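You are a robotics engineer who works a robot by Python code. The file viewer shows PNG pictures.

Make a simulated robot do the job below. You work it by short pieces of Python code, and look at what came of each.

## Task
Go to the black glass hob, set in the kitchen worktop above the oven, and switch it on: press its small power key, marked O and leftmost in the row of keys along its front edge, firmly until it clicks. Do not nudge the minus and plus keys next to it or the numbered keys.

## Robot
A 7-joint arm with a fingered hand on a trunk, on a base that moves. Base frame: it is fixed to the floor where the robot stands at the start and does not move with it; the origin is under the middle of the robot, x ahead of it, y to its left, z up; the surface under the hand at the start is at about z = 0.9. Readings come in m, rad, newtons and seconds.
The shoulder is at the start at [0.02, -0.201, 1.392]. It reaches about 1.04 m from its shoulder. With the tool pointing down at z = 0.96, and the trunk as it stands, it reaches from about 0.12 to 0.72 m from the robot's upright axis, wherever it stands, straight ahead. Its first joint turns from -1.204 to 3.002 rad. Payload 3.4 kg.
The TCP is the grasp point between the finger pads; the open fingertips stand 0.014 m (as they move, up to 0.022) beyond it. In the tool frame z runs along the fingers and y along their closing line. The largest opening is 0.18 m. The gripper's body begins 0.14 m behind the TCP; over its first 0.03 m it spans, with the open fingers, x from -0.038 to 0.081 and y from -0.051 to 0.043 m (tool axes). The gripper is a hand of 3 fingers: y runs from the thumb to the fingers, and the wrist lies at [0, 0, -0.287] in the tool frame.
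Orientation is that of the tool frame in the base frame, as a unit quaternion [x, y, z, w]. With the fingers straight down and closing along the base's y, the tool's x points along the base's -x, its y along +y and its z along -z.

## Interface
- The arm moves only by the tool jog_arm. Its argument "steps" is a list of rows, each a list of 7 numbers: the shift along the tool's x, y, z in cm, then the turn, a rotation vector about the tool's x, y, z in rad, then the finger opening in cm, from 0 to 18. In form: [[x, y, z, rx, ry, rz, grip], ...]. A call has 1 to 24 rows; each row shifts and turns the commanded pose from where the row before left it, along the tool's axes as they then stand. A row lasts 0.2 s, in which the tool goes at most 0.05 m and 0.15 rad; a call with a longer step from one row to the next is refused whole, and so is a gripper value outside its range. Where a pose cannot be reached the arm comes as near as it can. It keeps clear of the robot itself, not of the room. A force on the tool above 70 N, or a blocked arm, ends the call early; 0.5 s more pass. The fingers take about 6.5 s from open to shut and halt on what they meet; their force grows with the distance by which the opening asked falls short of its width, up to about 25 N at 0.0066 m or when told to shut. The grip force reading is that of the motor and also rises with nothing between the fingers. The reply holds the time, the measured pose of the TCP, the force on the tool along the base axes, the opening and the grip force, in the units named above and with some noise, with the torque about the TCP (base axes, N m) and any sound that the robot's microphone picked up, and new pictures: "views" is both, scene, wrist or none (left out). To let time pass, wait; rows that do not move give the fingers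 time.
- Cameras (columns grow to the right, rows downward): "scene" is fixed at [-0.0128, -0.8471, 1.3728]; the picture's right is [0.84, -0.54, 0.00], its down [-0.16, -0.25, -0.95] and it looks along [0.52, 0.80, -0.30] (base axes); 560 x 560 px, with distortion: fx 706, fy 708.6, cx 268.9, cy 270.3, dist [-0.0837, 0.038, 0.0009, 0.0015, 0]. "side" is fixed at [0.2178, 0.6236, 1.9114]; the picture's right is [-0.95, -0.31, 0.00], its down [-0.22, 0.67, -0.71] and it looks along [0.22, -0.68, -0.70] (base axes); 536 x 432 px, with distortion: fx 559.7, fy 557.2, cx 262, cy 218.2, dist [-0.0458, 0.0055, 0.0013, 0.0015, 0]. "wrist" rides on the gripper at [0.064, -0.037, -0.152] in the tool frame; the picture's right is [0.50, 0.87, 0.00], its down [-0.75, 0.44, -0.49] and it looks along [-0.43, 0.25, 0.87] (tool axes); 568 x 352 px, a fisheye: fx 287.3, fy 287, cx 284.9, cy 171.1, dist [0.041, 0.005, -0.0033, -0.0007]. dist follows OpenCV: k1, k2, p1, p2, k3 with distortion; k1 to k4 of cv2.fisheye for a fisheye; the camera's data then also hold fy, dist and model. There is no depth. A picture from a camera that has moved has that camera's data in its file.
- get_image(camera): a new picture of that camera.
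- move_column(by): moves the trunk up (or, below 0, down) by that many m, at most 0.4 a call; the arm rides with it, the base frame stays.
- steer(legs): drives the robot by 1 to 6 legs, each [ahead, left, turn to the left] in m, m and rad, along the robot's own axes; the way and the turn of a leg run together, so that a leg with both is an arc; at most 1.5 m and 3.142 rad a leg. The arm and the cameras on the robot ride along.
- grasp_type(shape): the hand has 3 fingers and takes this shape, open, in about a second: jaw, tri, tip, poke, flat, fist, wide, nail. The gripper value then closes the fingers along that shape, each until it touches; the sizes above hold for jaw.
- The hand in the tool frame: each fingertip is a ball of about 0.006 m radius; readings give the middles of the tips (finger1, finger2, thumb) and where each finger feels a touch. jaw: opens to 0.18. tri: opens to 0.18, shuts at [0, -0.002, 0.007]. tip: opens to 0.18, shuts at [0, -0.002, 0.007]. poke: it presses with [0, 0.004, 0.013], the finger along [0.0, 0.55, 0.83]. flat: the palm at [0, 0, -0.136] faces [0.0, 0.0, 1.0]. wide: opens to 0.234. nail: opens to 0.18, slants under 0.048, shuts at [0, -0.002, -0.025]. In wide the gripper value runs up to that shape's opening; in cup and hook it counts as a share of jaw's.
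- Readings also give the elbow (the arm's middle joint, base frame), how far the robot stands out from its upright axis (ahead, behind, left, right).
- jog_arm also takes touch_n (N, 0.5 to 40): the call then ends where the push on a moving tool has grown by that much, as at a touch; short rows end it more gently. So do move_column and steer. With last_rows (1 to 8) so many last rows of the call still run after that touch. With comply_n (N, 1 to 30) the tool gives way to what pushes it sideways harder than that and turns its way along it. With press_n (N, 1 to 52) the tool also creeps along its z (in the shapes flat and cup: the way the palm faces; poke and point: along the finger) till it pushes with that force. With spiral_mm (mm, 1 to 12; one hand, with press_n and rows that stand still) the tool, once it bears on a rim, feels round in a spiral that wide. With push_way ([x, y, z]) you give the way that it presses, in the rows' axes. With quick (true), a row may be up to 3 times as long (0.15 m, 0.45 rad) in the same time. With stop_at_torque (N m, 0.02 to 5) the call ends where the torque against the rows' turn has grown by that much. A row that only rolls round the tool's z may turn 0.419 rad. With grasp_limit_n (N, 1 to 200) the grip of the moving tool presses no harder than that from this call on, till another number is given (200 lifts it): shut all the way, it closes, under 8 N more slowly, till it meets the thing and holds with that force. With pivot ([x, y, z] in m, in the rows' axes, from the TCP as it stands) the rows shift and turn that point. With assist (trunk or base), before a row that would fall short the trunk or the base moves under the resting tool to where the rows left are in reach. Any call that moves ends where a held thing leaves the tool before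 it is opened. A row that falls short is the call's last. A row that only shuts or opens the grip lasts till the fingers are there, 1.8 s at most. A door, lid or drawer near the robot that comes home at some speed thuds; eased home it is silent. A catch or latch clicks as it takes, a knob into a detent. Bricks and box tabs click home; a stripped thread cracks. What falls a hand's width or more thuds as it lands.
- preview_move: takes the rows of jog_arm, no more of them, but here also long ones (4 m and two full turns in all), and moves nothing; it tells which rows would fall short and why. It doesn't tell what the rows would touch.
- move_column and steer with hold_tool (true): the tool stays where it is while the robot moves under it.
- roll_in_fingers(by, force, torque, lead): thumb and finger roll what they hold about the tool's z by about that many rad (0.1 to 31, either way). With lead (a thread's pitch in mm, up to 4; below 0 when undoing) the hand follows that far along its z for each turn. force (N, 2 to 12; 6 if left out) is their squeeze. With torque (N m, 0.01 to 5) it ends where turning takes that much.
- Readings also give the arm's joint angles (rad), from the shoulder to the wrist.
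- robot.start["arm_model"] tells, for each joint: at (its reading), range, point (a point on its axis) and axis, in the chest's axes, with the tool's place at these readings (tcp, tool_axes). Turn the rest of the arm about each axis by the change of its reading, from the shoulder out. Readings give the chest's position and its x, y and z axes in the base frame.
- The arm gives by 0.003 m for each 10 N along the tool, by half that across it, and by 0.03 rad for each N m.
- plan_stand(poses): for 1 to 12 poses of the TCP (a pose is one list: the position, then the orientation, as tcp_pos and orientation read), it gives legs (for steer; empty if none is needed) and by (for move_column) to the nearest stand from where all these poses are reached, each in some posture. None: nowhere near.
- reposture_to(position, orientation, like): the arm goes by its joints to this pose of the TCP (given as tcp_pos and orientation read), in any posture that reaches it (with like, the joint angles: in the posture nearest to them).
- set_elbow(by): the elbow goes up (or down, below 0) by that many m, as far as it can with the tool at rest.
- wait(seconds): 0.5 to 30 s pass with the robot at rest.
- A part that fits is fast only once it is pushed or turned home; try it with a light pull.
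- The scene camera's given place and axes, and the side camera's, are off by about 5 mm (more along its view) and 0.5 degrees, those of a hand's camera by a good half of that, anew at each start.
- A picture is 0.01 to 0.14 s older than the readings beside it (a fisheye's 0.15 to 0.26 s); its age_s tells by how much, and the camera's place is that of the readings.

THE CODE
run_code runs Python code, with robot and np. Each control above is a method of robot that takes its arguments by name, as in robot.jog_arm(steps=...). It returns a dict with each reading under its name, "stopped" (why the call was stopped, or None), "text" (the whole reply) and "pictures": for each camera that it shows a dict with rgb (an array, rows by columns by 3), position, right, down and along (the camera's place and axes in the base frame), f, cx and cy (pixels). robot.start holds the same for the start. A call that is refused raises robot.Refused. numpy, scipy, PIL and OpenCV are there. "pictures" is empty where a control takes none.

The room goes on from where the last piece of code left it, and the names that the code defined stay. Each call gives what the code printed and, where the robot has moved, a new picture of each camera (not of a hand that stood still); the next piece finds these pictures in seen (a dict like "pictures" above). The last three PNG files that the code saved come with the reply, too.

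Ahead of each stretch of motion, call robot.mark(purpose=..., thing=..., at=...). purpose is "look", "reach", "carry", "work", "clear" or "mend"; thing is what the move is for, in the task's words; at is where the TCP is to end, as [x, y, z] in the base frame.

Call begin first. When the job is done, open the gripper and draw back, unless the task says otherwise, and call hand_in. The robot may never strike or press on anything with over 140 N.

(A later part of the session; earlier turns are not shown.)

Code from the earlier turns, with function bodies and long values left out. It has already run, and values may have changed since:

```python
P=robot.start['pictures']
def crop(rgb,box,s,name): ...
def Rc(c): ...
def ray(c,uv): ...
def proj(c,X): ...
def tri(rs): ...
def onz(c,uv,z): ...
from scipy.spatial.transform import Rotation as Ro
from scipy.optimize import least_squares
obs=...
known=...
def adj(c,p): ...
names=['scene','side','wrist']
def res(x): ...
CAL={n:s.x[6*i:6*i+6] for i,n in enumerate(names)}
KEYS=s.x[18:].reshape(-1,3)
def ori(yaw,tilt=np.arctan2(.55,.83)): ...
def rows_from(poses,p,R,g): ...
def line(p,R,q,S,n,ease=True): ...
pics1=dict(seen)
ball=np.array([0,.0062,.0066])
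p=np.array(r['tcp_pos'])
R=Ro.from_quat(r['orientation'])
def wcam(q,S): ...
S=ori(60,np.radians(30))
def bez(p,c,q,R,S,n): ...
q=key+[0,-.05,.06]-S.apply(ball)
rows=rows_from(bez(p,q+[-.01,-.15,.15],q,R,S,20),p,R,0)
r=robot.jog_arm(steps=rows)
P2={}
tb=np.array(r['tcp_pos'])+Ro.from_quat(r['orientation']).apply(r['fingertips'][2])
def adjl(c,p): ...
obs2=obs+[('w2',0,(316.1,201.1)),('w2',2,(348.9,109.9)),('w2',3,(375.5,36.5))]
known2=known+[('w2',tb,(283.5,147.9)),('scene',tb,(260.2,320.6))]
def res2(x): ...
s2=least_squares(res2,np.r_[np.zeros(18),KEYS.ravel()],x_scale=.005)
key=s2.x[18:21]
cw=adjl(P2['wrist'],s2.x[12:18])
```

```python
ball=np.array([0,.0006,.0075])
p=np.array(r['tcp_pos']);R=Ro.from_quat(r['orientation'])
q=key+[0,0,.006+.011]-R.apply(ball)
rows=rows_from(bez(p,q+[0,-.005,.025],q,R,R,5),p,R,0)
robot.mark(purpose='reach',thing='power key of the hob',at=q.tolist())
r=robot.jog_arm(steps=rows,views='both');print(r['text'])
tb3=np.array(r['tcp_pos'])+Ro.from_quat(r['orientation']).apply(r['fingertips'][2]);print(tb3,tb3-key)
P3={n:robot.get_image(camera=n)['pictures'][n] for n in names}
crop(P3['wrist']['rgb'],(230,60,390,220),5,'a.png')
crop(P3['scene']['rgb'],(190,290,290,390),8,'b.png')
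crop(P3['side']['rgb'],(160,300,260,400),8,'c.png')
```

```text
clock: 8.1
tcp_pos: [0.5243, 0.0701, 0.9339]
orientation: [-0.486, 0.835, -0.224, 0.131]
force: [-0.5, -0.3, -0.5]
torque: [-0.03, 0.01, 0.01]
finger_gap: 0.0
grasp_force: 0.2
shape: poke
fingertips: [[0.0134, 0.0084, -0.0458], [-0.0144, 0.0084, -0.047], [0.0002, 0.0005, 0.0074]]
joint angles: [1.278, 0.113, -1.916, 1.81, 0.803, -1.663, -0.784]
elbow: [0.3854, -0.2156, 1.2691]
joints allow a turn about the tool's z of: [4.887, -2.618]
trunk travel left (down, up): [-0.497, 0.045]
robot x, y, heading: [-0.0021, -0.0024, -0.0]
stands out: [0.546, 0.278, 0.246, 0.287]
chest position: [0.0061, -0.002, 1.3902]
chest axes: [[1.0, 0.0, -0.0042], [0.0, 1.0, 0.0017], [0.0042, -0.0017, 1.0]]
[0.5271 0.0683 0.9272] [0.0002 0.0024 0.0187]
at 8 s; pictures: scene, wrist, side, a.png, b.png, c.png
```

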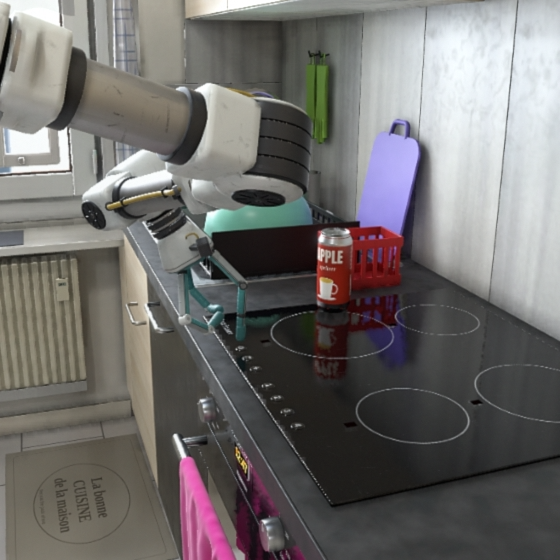

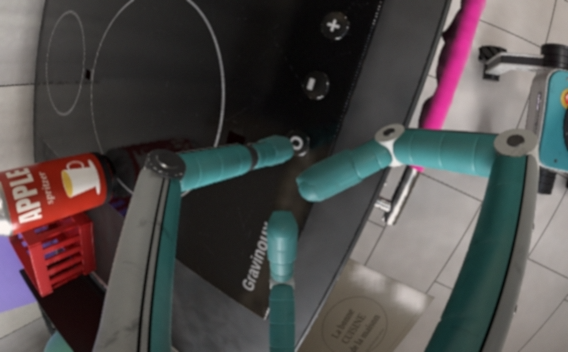

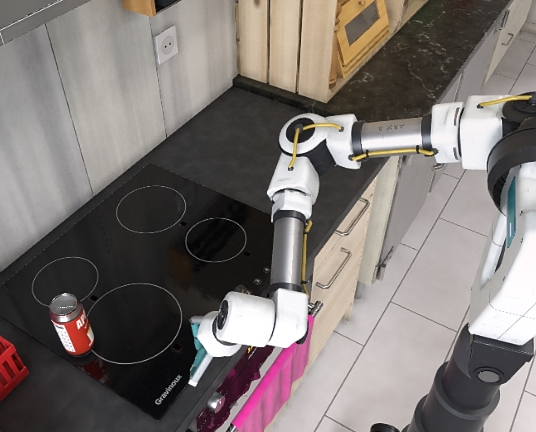

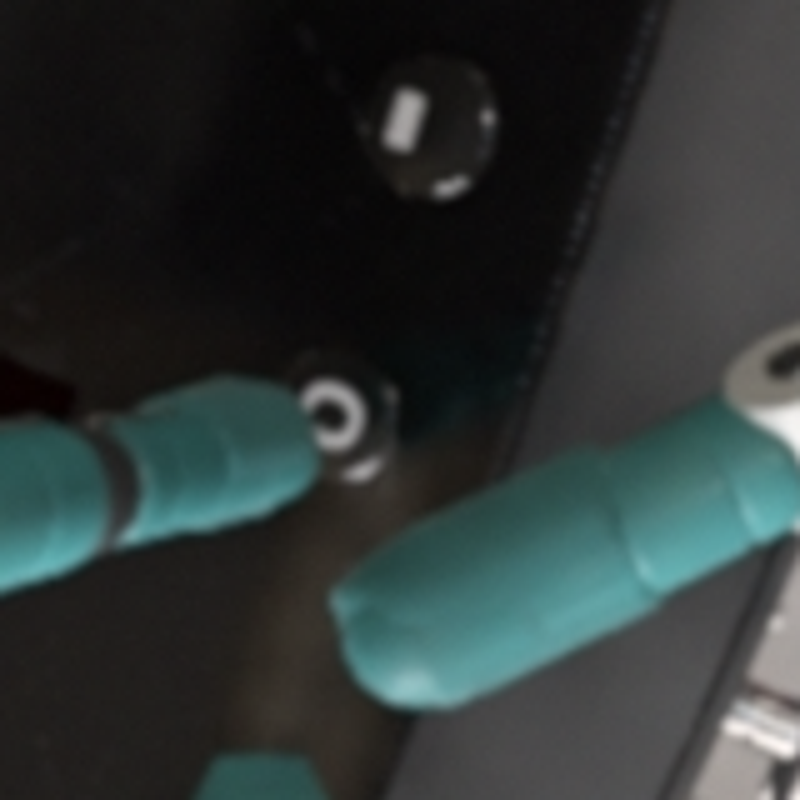

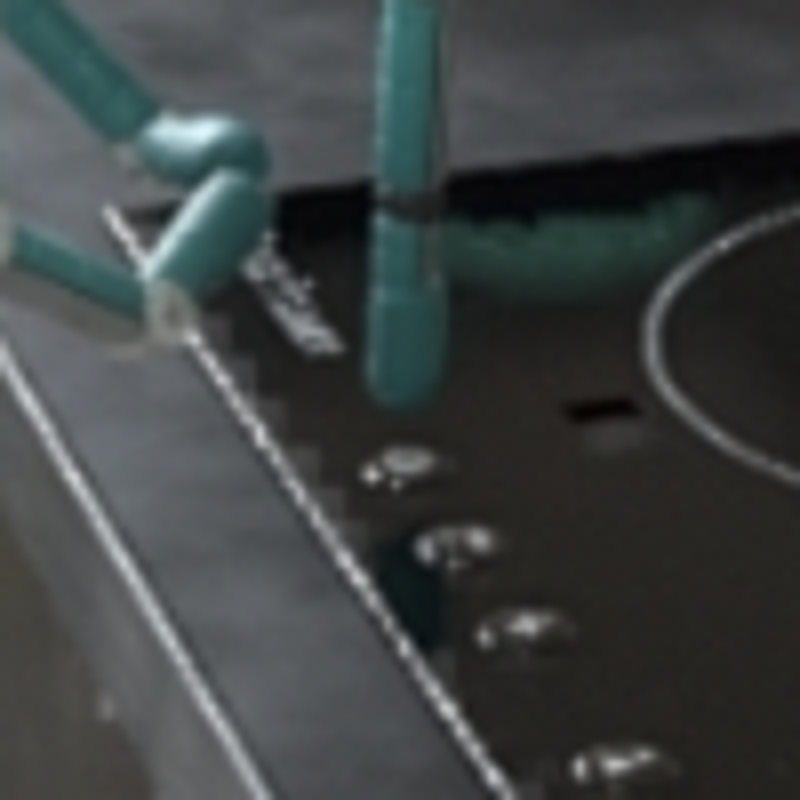

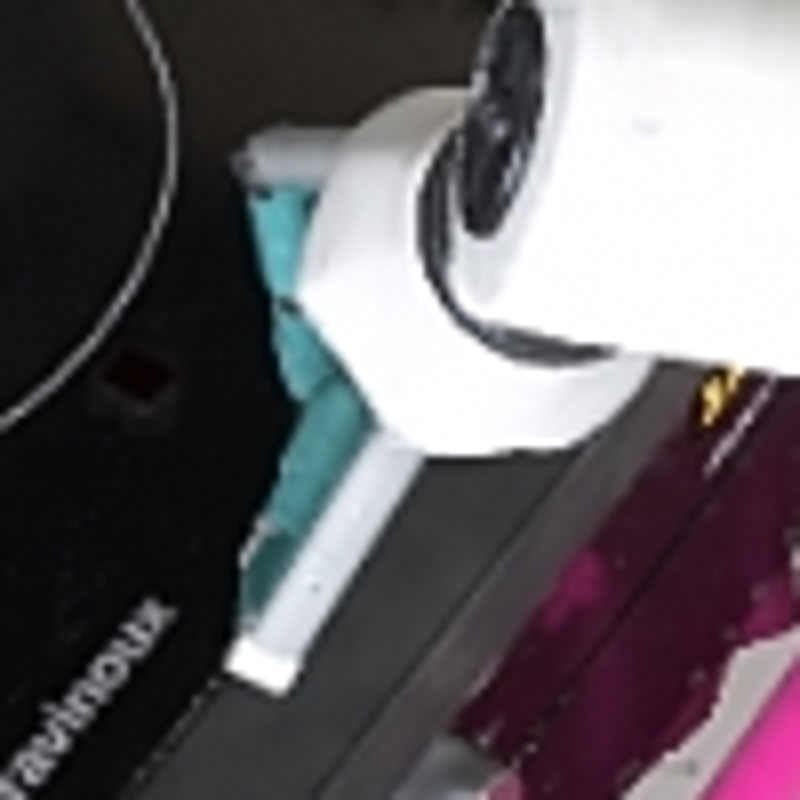

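```python
k3=onz(adjl(P3['wrist'],s2.x[12:18]),(296.3,142.5),key[2]);print(k3)
aim=(k3+key)/2
assert np.linalg.norm(k3-key)<.005
p=np.array(r['tcp_pos']);R=Ro.from_quat(r['orientation'])
d=aim-tb3;d[2]=0
ps=[(p+d*.5+[0,0,-.004],R),(p+d+[0,0,-.008],R)]+[(p+d+[0,0,-.008-.0013*i],R) for i in range(1,14)]
robot.mark(purpose='work',thing='power key of the hob',at=(p+d+[0,0,-.016]).tolist())
r=robot.jog_arm(steps=rows_from(ps,p,R,0),touch_n=7,views='both');print(r['text'])
print(np.array(r['tcp_pos'])+Ro.from_quat(r['orientation']).apply(r['fingertips'][2]))
```

```text
[0.5266 0.0661 0.9085]
clock: 10.9
tcp_pos: [0.5239, 0.0669, 0.9174]
orientation: [-0.486, 0.835, -0.224, 0.131]
force: [-0.5, -1.2, 1.3]
torque: [0.0, 0.0, 0.02]
finger_gap: 0.0
grasp_force: 0.1
shape: poke
fingertips: [[0.0134, 0.0084, -0.0458], [-0.0144, 0.0084, -0.047], [-0.0002, -0.0006, 0.0067]]
touch: [-, -, [-0.0004, -0.0003, 0.0143]]
joint angles: [1.258, 0.113, -1.934, 1.787, 0.78, -1.641, -0.784]
elbow: [0.3859, -0.2132, 1.2627]
joints allow a turn about the tool's z of: [4.887, -2.618]
trunk travel left (down, up): [-0.497, 0.045]
robot x, y, heading: [-0.0022, -0.0024, -0.0]
stands out: [0.546, 0.278, 0.246, 0.286]
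chest position: [0.0032, -0.0033, 1.3902]
chest axes: [[1.0, 0.0, -0.0039], [0.0, 1.0, 0.0019], [0.0039, -0.0019, 1.0]]
heard: click
stopped in row 11: the force on the tool changed by as much as was asked; the commanded pose now lies on the row's line, as far along as the tool got
[0.5274 0.0652 0.9119]
at 11 s; pictures: scene, wrist, side
```

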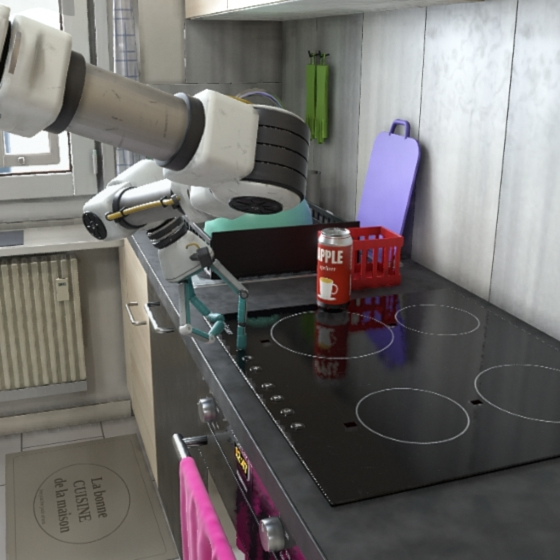

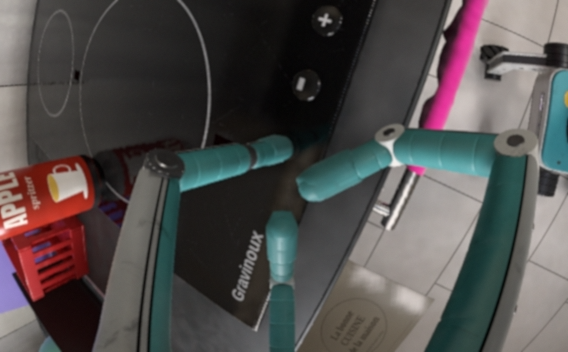

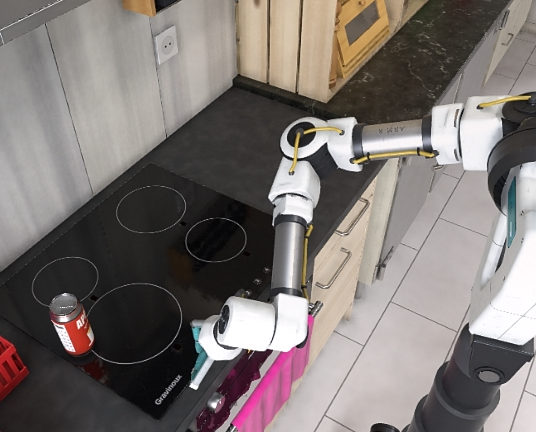

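```python
p=np.array(r['tcp_pos']);R=Ro.from_quat(r['orientation'])
q=p+[-.025,-.10,.17]
robot.mark(purpose='clear',thing='power key of the hob',at=q.tolist())
r=robot.jog_arm(steps=rows_from(bez(p,p+[0,0,.11],q,R,R,8),p,R,0));print(r['text'])
P4={n:robot.get_image(camera=n)['pictures'][n] for n in names}
crop(P4['wrist']['rgb'],(160,40,440,320),4,'a.png')
im=np.vstack([pics1['scene']['rgb'][290:460,200:520],P4['scene']['rgb'][290:460,200:520]])
crop(im,(0,0,320,340),4,'b.png')
im=np.hstack([pics1['side']['rgb'][200:420,70:280],P4['side']['rgb'][200:420,70:280]])
crop(im,(0,0,420,220),4,'c.png')
```

```text
clock: 12.9
tcp_pos: [0.4985, -0.0339, 1.0865]
orientation: [-0.485, 0.835, -0.223, 0.132]
force: [0.1, -0.4, -0.3]
torque: [0.02, 0.0, -0.01]
finger_gap: 0.0
grasp_force: 0.0
shape: poke
fingertips: [[0.0134, 0.0084, -0.0458], [-0.0144, 0.0084, -0.047], [-0.0002, -0.0006, 0.0067]]
joint angles: [1.606, 0.403, -1.833, 2.271, 1.077, -1.754, -0.742]
elbow: [0.3846, -0.3222, 1.3912]
joints allow a turn about the tool's z of: [3.84, -2.443]
trunk travel left (down, up): [-0.497, 0.045]
robot x, y, heading: [-0.0021, -0.0024, -0.0]
stands out: [0.52, 0.278, 0.246, 0.4]
chest position: [0.0046, -0.0038, 1.3883]
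chest axes: [[1.0, 0.0001, -0.0041], [-0.0001, 1.0, 0.0029], [0.0041, -0.0029, 1.0]]
at 13 s; pictures: scene, wrist, side, a.png, b.png, c.png
```

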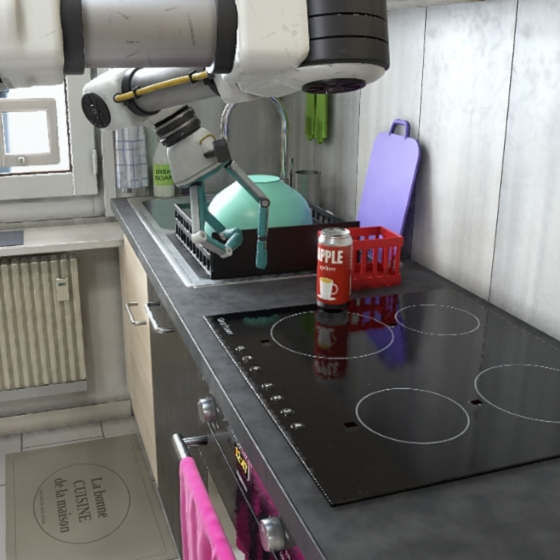

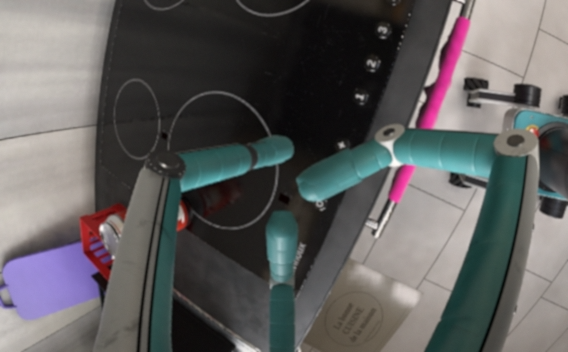

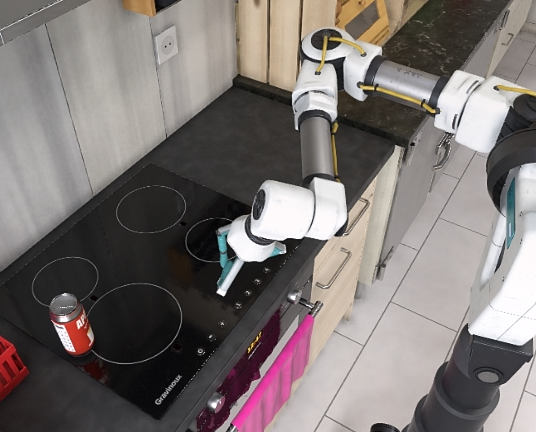

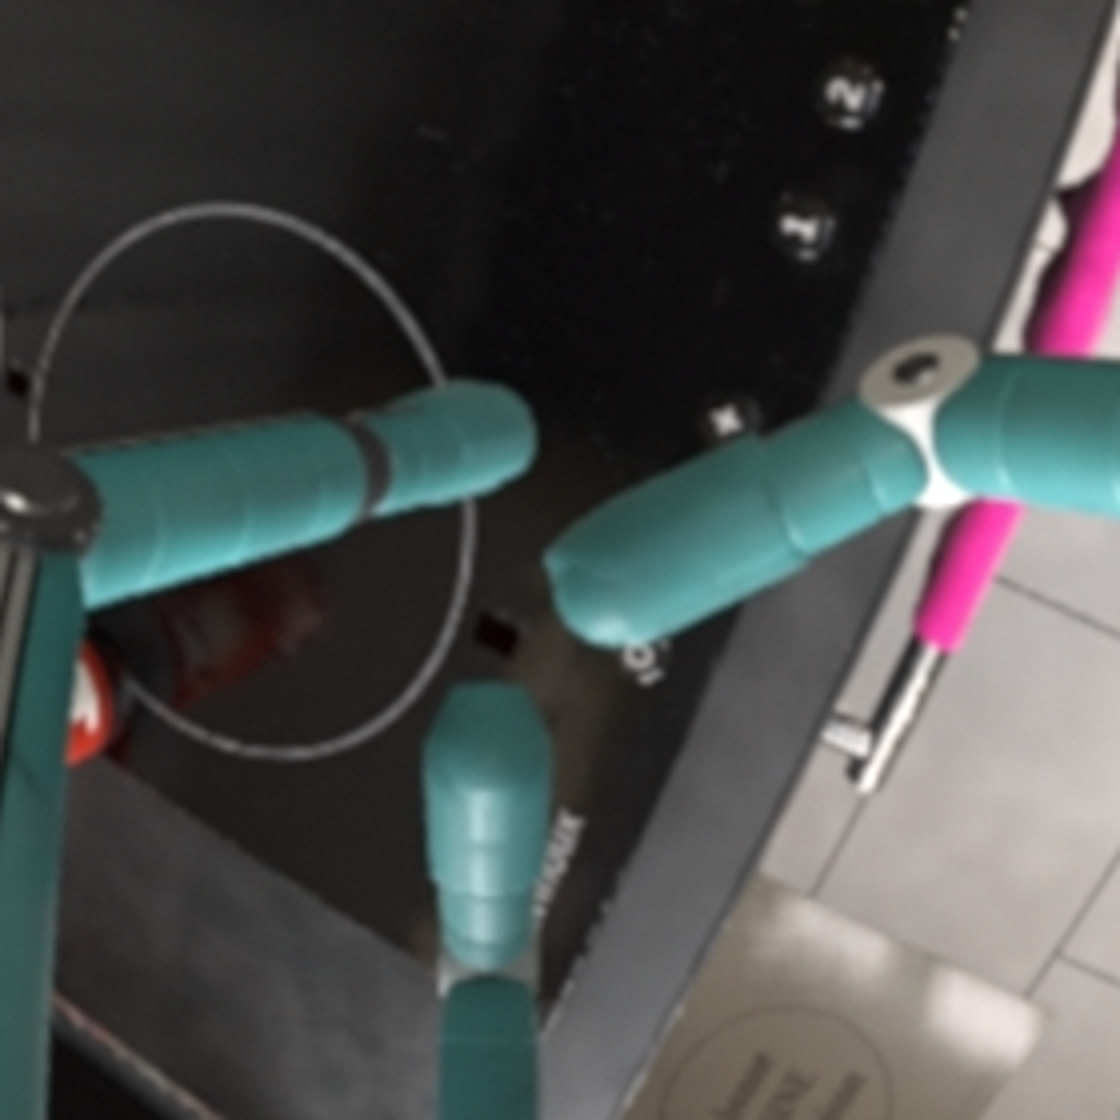

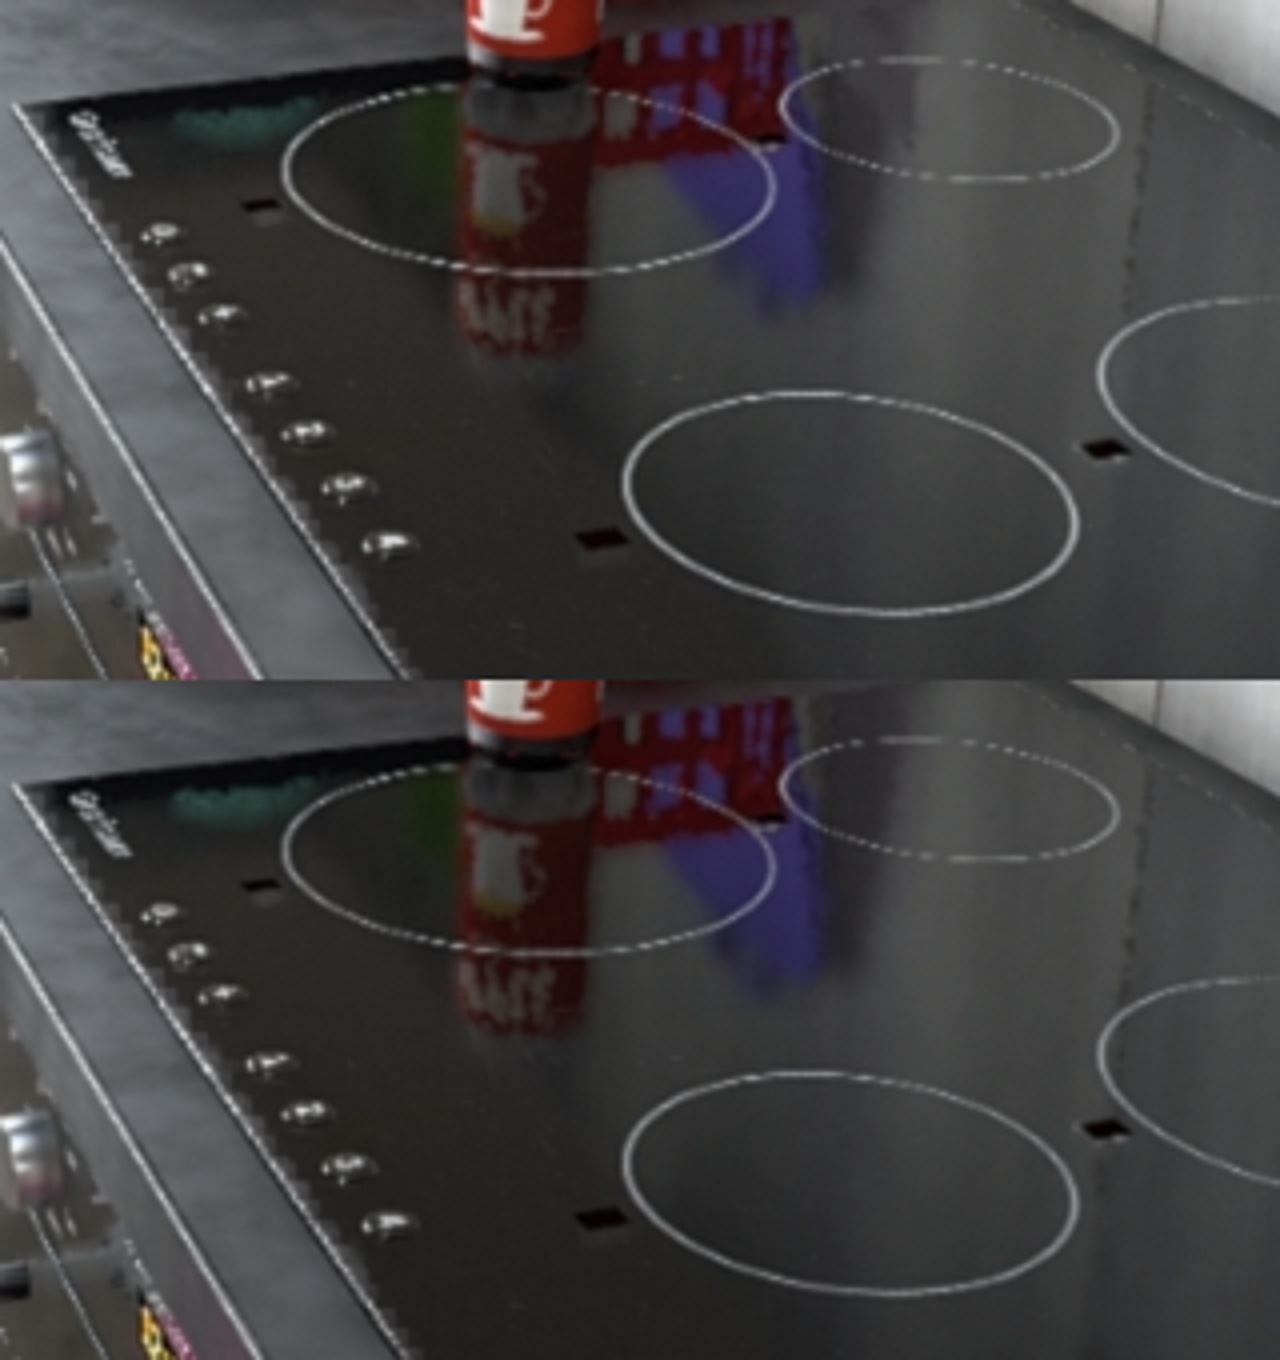

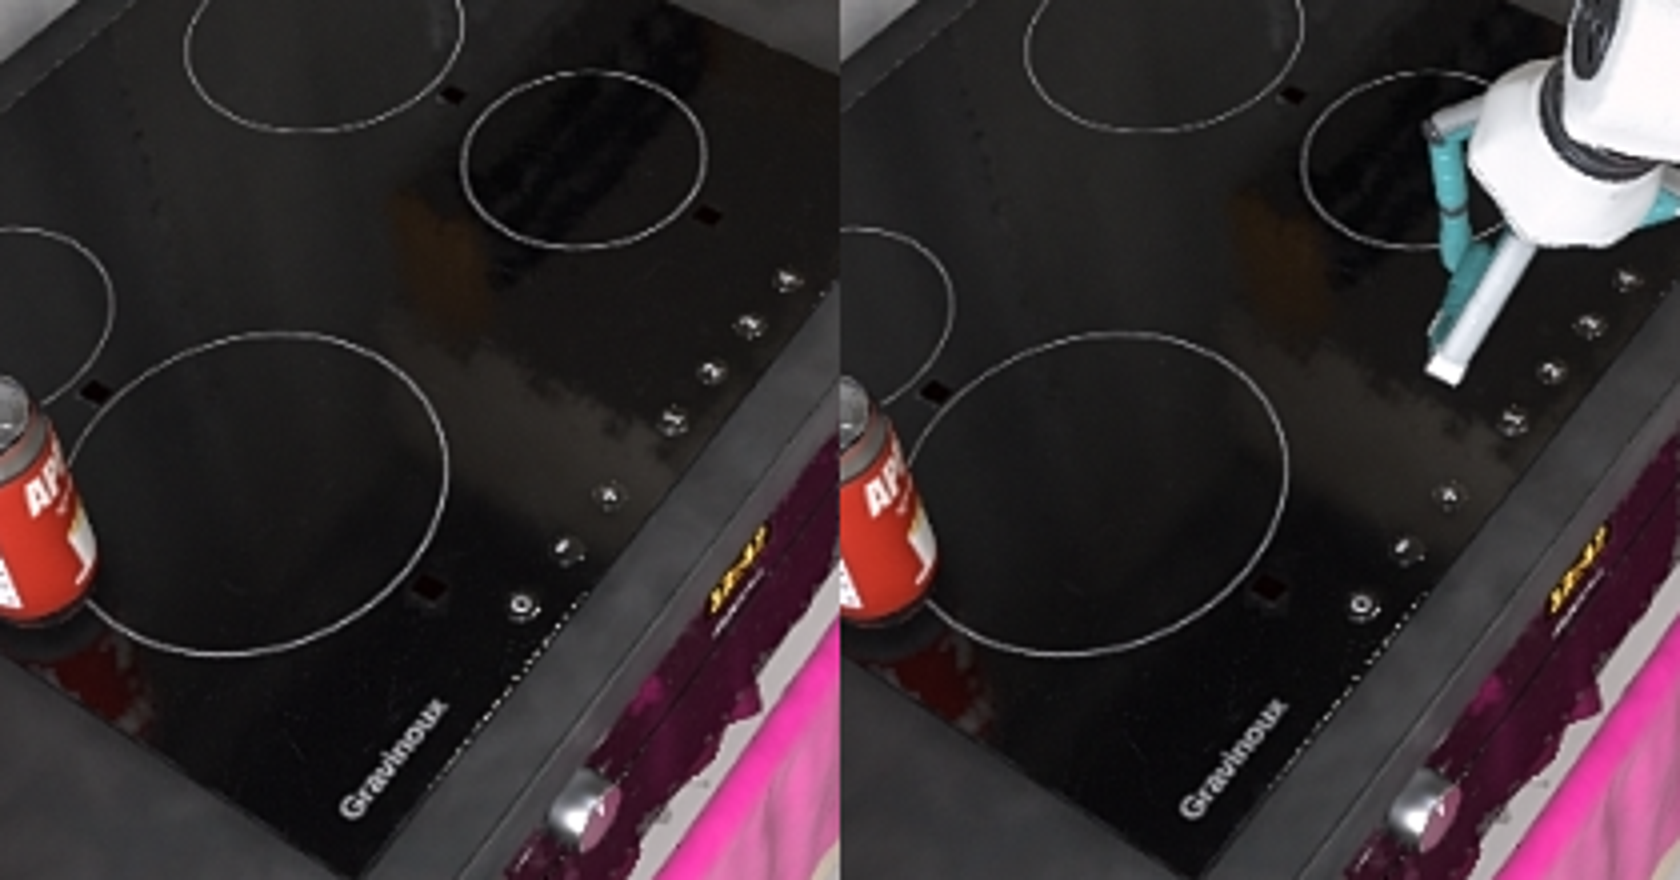

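```python
robot.mark(purpose='clear',thing='power key of the hob',at=list(map(float,r['tcp_pos'])))
r=robot.grasp_type(shape='jaw');print(r['text'])
out=[]
for n,box in (('scene',(290,510,190,560)),('side',(200,420,0,370))):
    a_=np.mean([robot.get_image(camera=n)['pictures'][n]['rgb'] for _ in range(4)],0)[box[0]:box[1],box[2]:box[3]]
    b_=np.mean([P[n]['rgb'],pics1[n]['rgb']],0)[box[0]:box[1],box[2]:box[3]]
    out.append(np.hstack([a_,np.clip(128+3*(a_-b_),0,255)]))
im=np.vstack(out);crop(im,(0,0,im.shape[1],im.shape[0]),2,'a.png')
crop(robot.get_image(camera='wrist')['pictures']['wrist']['rgb'],(230,90,400,270),6,'b.png')
```

```text
clock: 13.8
tcp_pos: [0.4986, -0.0336, 1.0863]
orientation: [-0.485, 0.835, -0.225, 0.13]
force: [-0.1, -0.4, 0.3]
torque: [0.02, -0.01, -0.02]
finger_gap: 0.179
grasp_force: 0.0
shape: jaw
fingertips: [[0.0822, 0.0472, 0.0079], [-0.0822, 0.047, 0.0069], [-0.0001, -0.0923, 0.0092]]
joint angles: [1.606, 0.4, -1.833, 2.269, 1.079, -1.756, -0.74]
elbow: [0.3866, -0.323, 1.3948]
trunk travel left (down, up): [-0.497, 0.045]
robot x, y, heading: [-0.0021, -0.0024, -0.0]
stands out: [0.583, 0.278, 0.246, 0.4]
chest position: [0.0047, -0.0036, 1.3884]
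chest axes: [[1.0, 0.0, -0.0042], [0.0, 1.0, 0.0028], [0.0042, -0.0028, 1.0]]
at 14 s; pictures: scene, wrist, side, a.png, b.png
```

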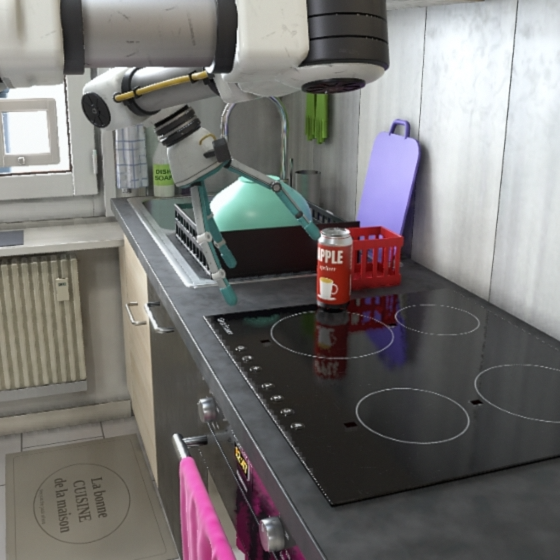

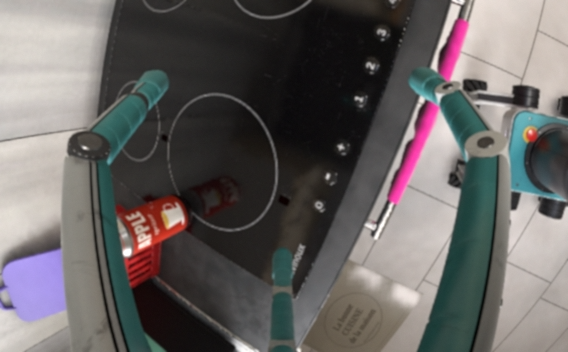

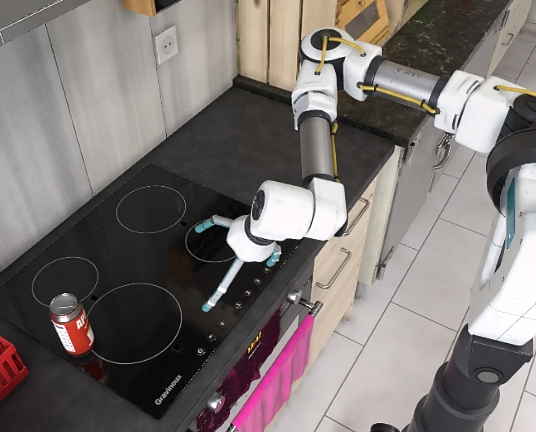

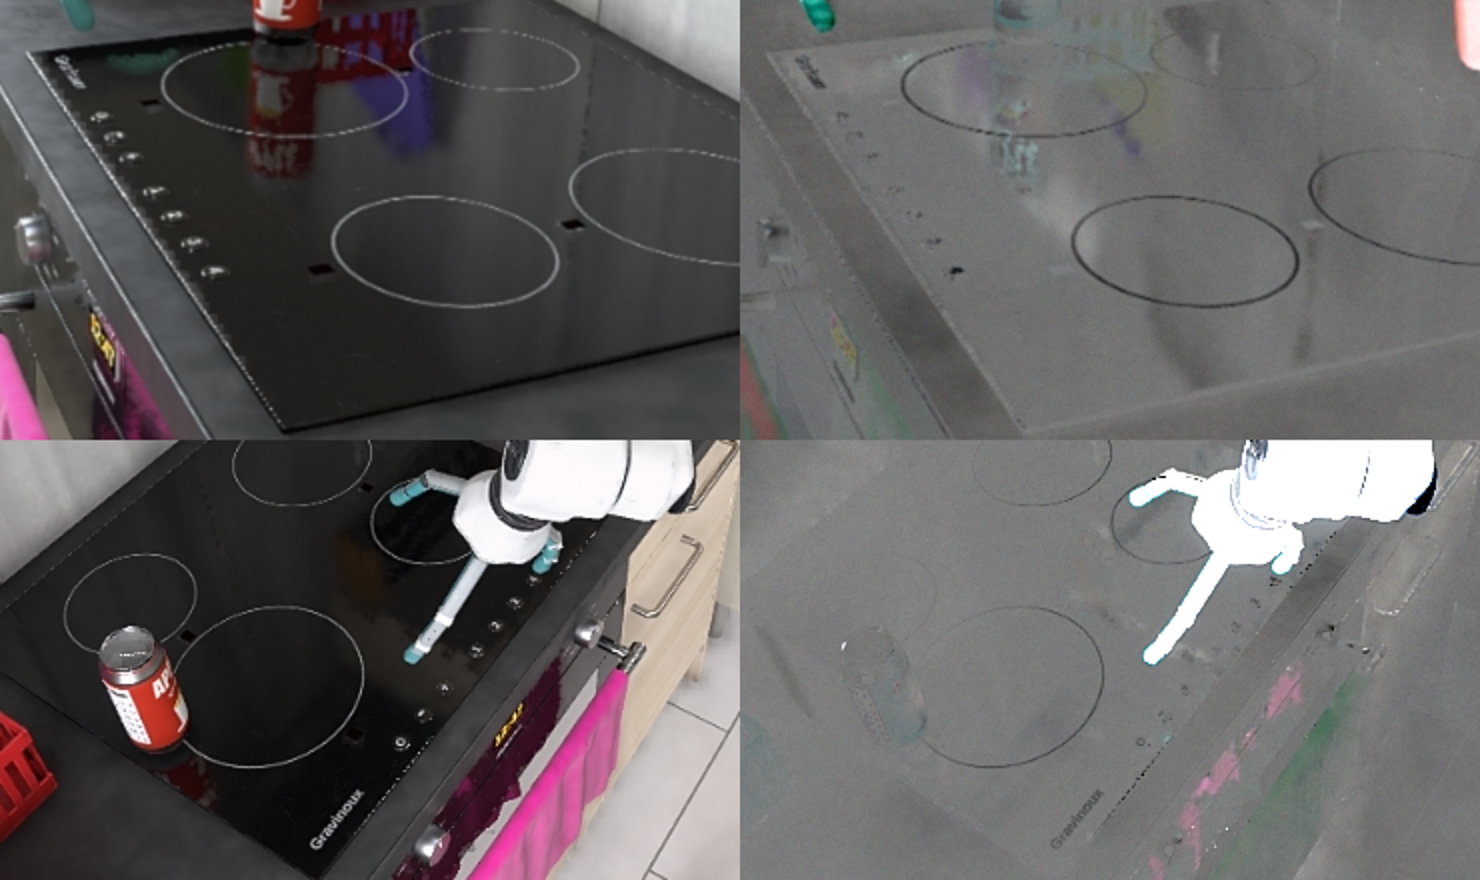

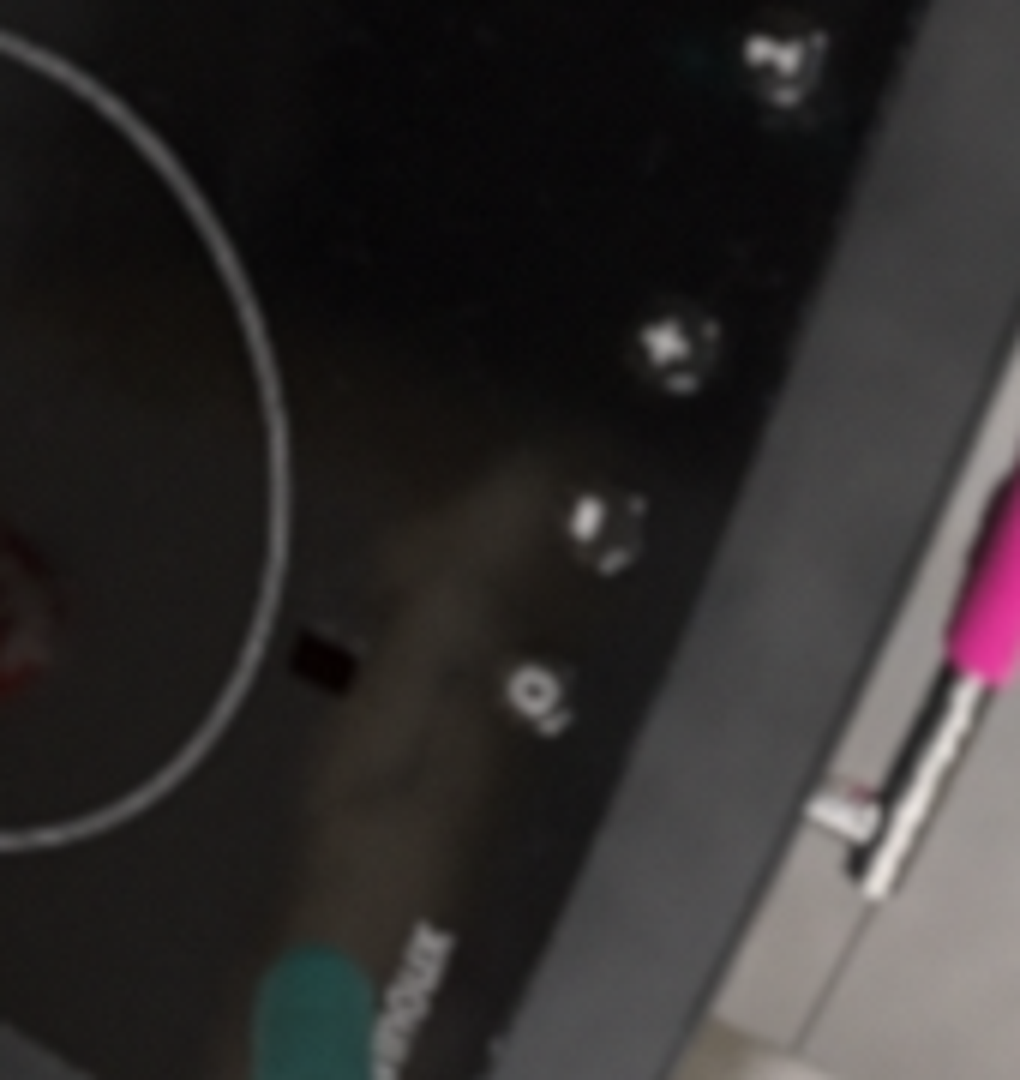

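Request:
hand_in()

```text
Handed in.
```

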